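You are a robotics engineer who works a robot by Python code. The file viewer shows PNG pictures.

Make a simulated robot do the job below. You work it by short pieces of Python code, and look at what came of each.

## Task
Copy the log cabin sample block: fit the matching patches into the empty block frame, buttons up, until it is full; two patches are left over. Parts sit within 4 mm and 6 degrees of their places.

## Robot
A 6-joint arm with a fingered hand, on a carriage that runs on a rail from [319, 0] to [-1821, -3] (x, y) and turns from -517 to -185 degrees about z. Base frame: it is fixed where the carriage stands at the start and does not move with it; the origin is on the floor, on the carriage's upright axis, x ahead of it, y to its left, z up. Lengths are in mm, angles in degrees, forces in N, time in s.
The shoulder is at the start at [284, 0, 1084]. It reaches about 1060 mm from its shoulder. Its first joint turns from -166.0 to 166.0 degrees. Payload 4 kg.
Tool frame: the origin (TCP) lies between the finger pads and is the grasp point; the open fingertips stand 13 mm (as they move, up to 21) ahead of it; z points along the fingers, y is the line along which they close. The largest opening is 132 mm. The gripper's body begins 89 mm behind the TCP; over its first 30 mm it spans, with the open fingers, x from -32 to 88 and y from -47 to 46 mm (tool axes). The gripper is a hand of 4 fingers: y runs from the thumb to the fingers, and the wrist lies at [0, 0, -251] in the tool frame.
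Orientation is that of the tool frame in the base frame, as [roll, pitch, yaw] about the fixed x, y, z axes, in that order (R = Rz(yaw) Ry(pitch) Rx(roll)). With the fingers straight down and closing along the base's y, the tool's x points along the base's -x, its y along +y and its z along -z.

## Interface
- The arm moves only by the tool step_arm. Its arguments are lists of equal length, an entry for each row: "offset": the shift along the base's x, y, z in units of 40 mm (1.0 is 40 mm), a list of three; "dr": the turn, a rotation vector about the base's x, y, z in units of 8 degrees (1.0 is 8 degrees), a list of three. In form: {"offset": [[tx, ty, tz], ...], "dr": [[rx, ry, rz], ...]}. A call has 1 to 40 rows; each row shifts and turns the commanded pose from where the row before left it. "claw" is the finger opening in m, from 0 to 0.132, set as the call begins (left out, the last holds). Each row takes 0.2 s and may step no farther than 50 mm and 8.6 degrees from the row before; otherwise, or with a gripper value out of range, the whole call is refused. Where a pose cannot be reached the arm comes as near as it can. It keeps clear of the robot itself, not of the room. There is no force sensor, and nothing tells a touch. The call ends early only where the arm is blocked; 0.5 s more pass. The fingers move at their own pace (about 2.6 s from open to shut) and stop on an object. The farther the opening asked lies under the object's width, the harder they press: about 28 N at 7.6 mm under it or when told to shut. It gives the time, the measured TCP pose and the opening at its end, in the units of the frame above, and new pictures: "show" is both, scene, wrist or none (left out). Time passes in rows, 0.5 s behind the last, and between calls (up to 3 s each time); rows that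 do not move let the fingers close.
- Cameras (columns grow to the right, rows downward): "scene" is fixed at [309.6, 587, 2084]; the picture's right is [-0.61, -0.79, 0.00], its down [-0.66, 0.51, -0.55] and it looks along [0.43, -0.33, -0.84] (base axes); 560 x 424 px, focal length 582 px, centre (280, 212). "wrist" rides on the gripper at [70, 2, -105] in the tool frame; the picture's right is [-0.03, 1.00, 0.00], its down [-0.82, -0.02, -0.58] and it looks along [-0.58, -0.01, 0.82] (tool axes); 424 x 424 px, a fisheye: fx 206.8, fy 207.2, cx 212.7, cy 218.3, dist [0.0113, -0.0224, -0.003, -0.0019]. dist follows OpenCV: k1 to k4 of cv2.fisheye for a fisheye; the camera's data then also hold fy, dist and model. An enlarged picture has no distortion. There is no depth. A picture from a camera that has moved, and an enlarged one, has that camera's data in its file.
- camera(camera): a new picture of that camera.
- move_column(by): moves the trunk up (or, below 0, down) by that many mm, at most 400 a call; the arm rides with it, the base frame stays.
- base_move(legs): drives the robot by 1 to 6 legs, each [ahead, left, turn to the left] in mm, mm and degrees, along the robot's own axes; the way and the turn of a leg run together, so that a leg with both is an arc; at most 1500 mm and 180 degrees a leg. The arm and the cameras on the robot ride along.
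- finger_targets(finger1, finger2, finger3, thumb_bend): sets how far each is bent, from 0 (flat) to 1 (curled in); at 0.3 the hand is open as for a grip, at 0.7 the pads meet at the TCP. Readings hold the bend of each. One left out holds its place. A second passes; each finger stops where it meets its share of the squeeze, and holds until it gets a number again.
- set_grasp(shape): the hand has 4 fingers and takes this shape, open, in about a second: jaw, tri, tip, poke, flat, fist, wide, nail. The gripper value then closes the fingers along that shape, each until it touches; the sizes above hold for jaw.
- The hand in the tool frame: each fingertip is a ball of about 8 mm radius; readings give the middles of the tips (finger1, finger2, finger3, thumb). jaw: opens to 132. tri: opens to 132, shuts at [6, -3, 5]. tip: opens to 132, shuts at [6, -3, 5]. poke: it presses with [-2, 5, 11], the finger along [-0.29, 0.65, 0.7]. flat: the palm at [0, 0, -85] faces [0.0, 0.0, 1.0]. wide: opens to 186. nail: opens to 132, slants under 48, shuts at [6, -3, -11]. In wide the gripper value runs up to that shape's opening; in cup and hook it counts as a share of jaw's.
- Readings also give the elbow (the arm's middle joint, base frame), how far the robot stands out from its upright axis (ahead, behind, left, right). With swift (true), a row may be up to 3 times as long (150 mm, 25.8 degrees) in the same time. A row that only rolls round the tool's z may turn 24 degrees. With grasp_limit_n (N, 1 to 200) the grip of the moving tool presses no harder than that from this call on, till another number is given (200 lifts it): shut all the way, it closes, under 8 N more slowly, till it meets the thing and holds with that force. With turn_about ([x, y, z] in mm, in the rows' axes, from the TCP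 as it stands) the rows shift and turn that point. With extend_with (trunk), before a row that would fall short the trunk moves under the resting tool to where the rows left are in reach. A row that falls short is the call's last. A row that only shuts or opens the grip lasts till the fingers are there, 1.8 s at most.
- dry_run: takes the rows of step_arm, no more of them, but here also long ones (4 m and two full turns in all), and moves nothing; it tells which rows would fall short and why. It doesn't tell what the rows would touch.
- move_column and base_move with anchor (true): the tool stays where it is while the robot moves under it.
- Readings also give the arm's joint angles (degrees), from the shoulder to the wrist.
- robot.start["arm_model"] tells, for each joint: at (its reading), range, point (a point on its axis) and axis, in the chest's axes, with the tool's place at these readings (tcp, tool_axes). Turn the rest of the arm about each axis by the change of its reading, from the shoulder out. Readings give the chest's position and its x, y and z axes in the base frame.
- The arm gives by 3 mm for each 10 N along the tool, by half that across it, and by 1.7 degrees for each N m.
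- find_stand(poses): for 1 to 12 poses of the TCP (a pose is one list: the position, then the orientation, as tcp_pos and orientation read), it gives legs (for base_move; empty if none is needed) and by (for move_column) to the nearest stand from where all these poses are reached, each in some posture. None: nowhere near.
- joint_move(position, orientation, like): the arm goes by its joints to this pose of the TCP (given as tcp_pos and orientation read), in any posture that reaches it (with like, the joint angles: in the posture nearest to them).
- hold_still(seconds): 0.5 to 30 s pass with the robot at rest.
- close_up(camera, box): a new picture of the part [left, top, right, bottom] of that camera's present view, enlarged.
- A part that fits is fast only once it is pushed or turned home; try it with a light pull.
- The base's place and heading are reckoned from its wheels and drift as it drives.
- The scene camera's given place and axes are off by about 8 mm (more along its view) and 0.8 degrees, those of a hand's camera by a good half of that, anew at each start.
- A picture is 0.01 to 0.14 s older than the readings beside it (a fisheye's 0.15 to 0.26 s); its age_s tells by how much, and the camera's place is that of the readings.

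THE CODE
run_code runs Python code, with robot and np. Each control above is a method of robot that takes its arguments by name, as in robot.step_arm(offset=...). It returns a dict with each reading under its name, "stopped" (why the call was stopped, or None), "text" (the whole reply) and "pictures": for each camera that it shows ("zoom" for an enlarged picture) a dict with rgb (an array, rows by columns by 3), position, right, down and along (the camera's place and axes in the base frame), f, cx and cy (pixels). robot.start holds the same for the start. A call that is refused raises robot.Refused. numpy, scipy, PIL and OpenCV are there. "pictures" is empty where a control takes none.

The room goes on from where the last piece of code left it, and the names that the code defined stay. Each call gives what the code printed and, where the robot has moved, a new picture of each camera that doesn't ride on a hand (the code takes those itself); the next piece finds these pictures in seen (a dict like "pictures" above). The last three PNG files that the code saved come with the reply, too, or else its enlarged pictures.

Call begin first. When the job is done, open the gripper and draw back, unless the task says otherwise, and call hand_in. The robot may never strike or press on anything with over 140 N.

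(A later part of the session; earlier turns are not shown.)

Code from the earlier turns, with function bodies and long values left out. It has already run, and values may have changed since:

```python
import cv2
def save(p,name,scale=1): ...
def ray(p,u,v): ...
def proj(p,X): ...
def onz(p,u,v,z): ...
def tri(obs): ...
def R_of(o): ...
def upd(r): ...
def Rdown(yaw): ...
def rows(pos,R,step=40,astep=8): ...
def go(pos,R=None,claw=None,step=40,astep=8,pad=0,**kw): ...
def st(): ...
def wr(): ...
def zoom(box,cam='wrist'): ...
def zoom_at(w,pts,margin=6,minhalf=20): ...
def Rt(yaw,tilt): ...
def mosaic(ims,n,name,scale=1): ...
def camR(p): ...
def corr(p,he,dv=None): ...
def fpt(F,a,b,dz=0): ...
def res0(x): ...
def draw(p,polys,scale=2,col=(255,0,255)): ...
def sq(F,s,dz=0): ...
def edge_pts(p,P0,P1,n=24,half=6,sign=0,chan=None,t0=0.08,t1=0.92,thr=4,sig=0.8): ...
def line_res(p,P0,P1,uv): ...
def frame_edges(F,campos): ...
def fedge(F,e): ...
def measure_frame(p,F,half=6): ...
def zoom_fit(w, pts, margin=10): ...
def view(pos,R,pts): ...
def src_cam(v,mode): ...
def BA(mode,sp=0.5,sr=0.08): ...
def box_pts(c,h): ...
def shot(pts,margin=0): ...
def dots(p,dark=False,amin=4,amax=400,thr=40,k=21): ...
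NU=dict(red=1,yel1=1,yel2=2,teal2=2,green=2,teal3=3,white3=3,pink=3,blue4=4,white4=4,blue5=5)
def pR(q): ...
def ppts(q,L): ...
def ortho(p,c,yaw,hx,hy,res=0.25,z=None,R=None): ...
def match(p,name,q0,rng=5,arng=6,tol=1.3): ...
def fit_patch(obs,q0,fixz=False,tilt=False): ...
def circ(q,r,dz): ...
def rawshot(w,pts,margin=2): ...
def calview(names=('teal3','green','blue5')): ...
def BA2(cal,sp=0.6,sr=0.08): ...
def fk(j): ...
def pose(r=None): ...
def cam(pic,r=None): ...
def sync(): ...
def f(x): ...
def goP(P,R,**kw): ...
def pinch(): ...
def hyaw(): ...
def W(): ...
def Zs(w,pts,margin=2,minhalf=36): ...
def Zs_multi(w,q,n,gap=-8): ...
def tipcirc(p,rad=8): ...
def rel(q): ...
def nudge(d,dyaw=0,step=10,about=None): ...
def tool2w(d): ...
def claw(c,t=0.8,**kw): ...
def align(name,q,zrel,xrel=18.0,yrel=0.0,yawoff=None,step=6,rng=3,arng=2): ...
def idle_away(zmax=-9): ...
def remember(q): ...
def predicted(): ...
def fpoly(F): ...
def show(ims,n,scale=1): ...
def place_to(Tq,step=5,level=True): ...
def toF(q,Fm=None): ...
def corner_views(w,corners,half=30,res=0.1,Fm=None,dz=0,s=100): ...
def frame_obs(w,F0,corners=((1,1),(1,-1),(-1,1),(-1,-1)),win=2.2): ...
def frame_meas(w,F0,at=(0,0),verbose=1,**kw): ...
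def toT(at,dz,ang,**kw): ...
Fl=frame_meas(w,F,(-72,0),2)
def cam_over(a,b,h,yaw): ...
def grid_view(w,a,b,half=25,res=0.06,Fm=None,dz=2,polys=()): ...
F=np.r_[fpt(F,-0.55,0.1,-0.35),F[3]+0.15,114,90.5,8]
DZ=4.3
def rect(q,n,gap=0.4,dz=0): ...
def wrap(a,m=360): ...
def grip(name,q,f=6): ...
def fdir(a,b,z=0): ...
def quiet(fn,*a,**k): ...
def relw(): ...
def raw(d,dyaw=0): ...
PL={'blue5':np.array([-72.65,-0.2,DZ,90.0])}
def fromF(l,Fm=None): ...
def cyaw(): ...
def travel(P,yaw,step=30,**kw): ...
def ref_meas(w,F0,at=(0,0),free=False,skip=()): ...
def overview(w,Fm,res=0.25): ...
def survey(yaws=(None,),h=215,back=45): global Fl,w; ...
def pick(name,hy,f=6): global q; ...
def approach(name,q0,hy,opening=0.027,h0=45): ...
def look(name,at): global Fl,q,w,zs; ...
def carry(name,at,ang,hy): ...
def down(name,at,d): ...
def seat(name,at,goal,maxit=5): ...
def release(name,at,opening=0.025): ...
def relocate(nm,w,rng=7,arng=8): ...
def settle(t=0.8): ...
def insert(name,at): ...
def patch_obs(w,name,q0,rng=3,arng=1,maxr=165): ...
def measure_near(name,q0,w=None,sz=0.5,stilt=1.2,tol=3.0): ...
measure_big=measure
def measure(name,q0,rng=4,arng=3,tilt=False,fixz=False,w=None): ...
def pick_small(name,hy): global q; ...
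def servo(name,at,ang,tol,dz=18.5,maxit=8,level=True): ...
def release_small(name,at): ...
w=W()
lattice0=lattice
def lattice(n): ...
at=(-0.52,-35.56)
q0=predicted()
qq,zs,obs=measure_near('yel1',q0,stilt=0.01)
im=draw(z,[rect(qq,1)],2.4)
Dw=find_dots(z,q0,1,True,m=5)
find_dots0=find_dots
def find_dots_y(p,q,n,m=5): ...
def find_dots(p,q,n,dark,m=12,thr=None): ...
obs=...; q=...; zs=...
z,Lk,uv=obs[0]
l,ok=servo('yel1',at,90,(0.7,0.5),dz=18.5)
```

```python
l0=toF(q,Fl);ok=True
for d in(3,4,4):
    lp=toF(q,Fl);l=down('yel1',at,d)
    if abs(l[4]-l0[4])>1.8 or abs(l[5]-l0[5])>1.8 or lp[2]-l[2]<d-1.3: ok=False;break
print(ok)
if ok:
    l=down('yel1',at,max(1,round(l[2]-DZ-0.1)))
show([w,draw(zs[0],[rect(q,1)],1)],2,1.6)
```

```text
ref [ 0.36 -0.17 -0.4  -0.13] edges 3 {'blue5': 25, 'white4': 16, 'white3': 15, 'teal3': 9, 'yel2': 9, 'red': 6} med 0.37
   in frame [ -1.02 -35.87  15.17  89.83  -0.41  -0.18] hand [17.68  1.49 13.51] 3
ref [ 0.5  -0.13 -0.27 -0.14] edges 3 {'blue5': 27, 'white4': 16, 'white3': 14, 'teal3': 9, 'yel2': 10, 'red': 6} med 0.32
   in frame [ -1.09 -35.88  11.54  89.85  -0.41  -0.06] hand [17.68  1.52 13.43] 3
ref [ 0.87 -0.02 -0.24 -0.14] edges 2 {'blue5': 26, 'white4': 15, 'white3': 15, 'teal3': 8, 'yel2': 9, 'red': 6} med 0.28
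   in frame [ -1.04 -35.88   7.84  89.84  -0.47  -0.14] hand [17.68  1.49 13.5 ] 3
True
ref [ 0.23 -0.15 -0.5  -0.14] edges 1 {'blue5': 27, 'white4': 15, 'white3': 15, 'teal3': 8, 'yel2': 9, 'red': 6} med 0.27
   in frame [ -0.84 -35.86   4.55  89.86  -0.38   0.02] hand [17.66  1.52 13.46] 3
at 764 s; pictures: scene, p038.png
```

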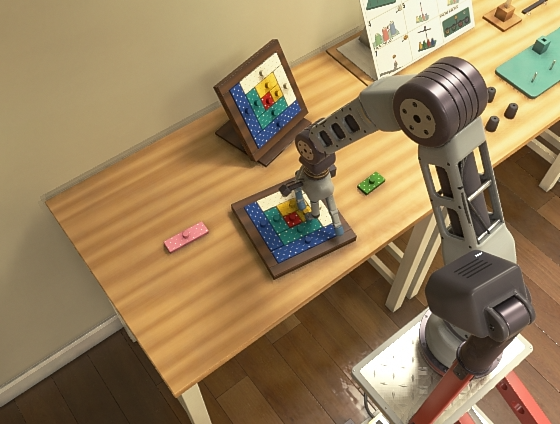

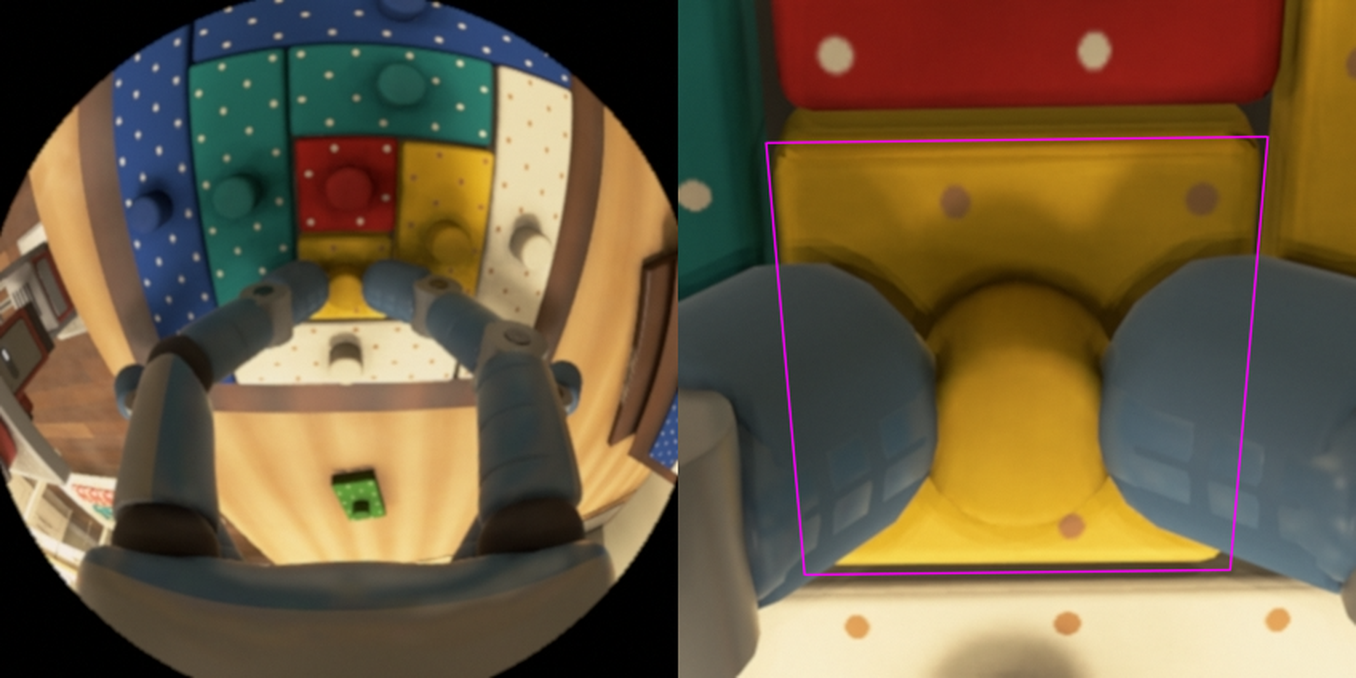

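```python
release_small('yel1',at)
survey((F[3]-90,F[3]));ov=overview(w,Fl)
NOM=dict(blue5=(-72,0,90),blue4=(18,72,0),white4=(72,-18,90),white3=(0,-72,0),teal3=(-36,0,90),teal2=(18,36,0),yel2=(36,-18,90),red=(0,0,90),yel1=(0,-36,90))
for nm,t in NOM.items():
    qq,zs,obs=quiet(measure_big,nm,fromF(PL[nm],Fl),rng=3,arng=1,tilt=NU[nm]>1,w=w)
    l=toF(qq,Fl);print(nm,'off %.1f mm %.1f deg'%(np.hypot(*(PL[nm][:2]-t[:2])),wrap(PL[nm][3]-t[2],180)),'top over rim %.1f'%l[2],l[4:].round(1))
Rt_=Rt(F[3],-25);T=fpt(F,-150,0,75);sync();go(T,Rt_);settle();w=W();z=Zs(w,sq(F,112),margin=0)
show([ov,cv2.resize(np.ascontiguousarray(np.rot90(z['rgb'],2)),ov.shape[:2],interpolation=cv2.INTER_CUBIC)],2)
```

```text
[[17.9, 18.7, 5.0], [-18.0, 98.3, -8.4], [-17.4, -94.1, -4.4], [18.0, -17.6, 3.2]]
ref [ 0.22 -0.14 -0.54 -0.14] edges 2 {'blue5': 26, 'white4': 16, 'white3': 16, 'teal3': 7, 'yel2': 9, 'red': 6} med 0.29
   in frame [ -1.57 -35.86   4.4   89.6   -0.42  -0.31] hand [17.67  0.78 13.65] 4
yel1 [880.748  46.675 887.996  80.606   0.     -0.   ] n 5 rms 0.38
after rise [ -1.629 -36.232   4.008  89.91 ]
ref [ 0.55 -0.45 -0.29 -0.19] edges 16 {'blue5': 44, 'blue4': 48, 'white4': 40, 'white3': 23, 'teal3': 23, 'teal2': 14, 'yel2': 14, 'red': 6, 'yel1': 6} med 0.26
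ref [-0.32 -0.26 -0.52  0.24] edges 15 {'blue5': 58, 'blue4': 40, 'white4': 39, 'white3': 24, 'teal3': 24, 'teal2': 14, 'yel2': 14, 'red': 6, 'yel1': 6} med 0.27
   blue5 [-73.23   0.15   4.3   89.98] [0.13 0.56 0.   0.29]
   blue4 [18.23 73.21  4.3   0.02] [0.32 0.11 0.   0.29]
   white4 [ 72.48 -16.97   4.3   89.94] [0.05 0.05 0.   0.16]
   white3 [ -1.17 -72.25   4.3   -0.15] [0.41 0.29 0.   0.24]
   teal3 [-37.61   1.03   4.3   89.97] [0.01 0.4  0.   0.29]
   teal2 [16.8  37.54  4.3  -0.03] [0.14 0.2  0.   0.26]
   yel2 [ 36.62 -17.78   4.3   89.8 ] [0.09 0.03 0.   0.23]
   red [ 0.15  1.36  4.3  89.94] [0.06 0.3  0.   0.26]
   yel1 [ -1.51 -35.79   4.3   89.75] [0.14 0.3  0.   0.24]
blue5 off 1.2 mm -0.0 deg top over rim 4.3 [-0.3 -0.1]
blue4 off 1.2 mm 0.0 deg top over rim 4.5 [ 0.2 -0.1]
white4 off 1.1 mm -0.1 deg top over rim 4.4 [ 0.3 -0. ]
white3 off 1.2 mm -0.1 deg top over rim 3.8 [ 0.8 -0.2]
teal3 off 1.9 mm -0.0 deg top over rim 4.4 [-0.3 -0.3]
teal2 off 1.9 mm -0.0 deg top over rim 4.8 [0.3 0.2]
yel2 off 0.7 mm -0.2 deg top over rim 3.9 [0.7 0.2]
red off 1.4 mm -0.1 deg top over rim 4.7 []
yel1 off 1.5 mm -0.2 deg top over rim 4.0 []
at 780 s; pictures: scene, p039.png
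```

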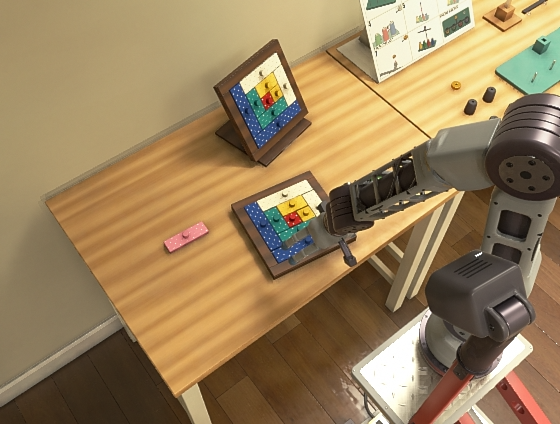

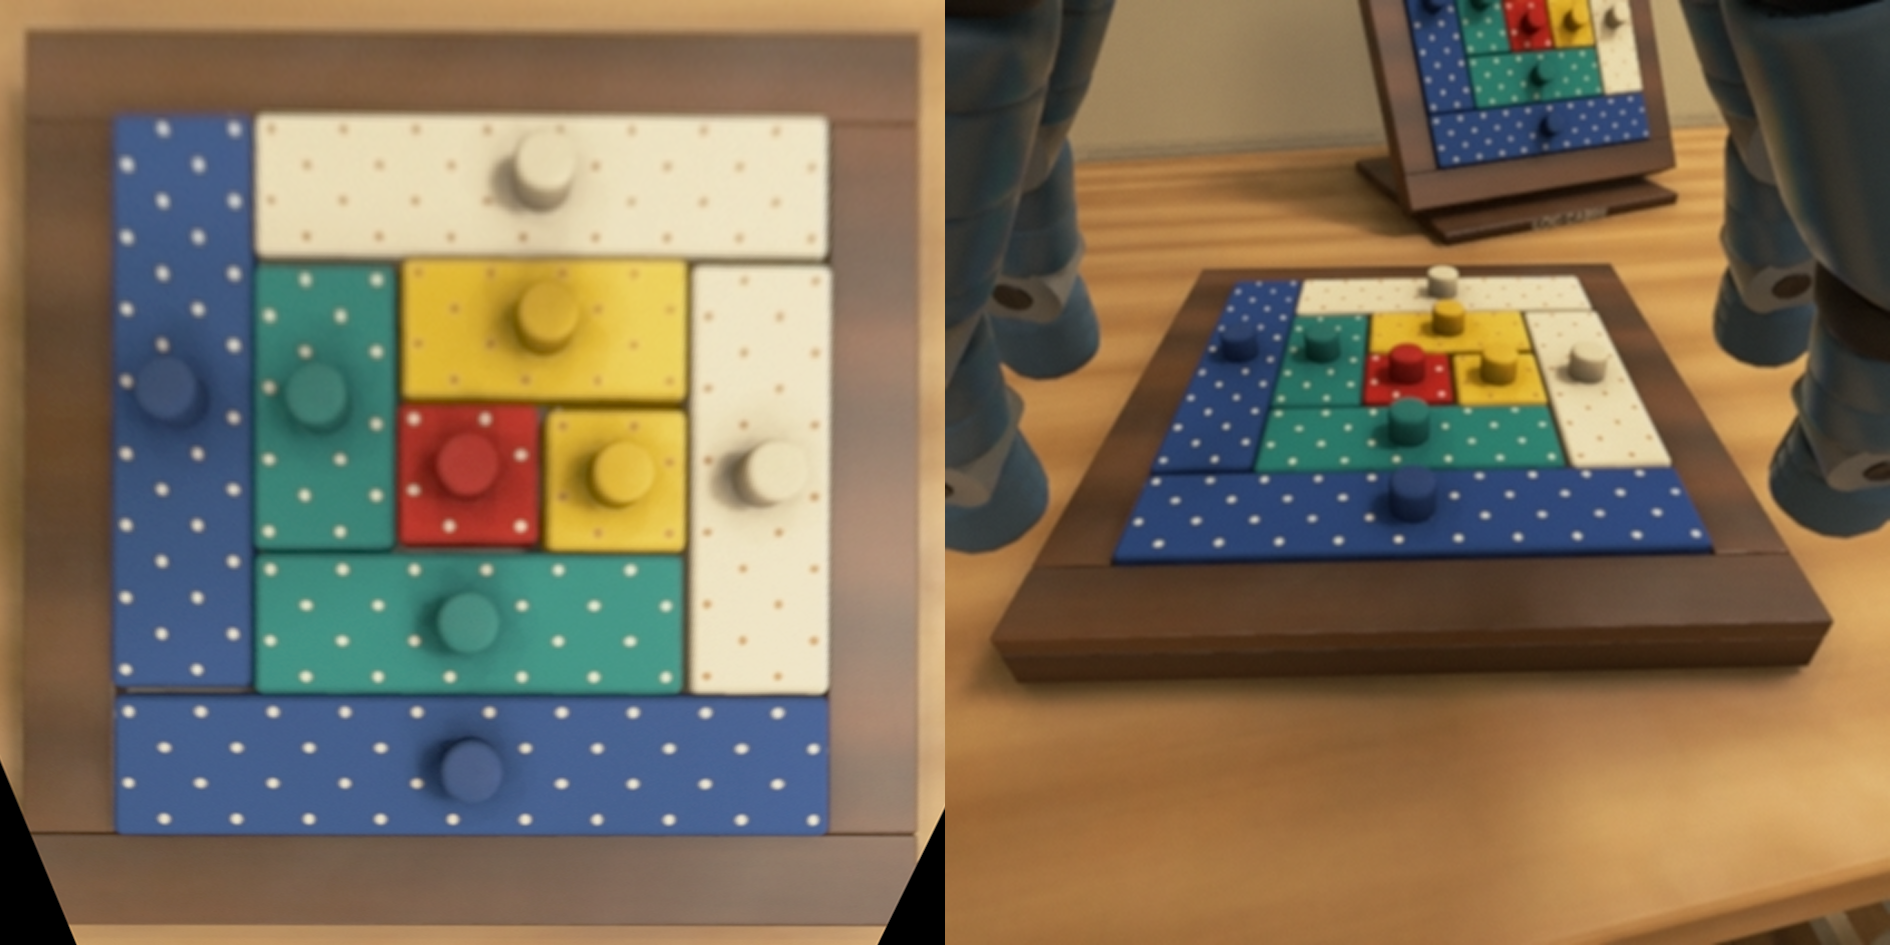

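```python
sync();go([790,80,1080],Rdown(0));settle()
sync();go([800,-280,1160],Rdown(0),claw=0.132);r=settle(2);print(r['tcp_pos'],r['width'])
show([zoom([150,30,420,290],'scene')],1,1.8)
```

```text
[802.4, -279.5, 1162.5] 132.0
at 787 s; pictures: scene, p040.png
```

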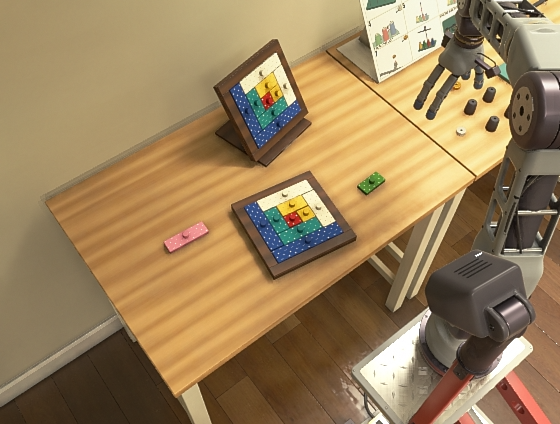

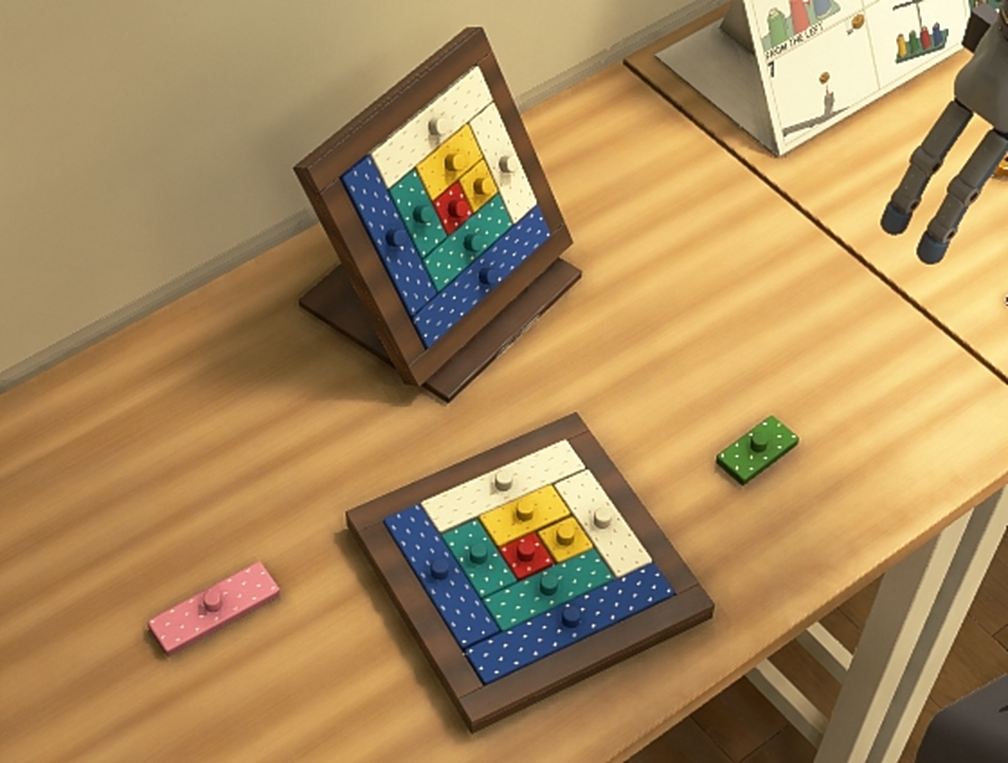

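Request:
hand_in()

```text
Handed in.
```

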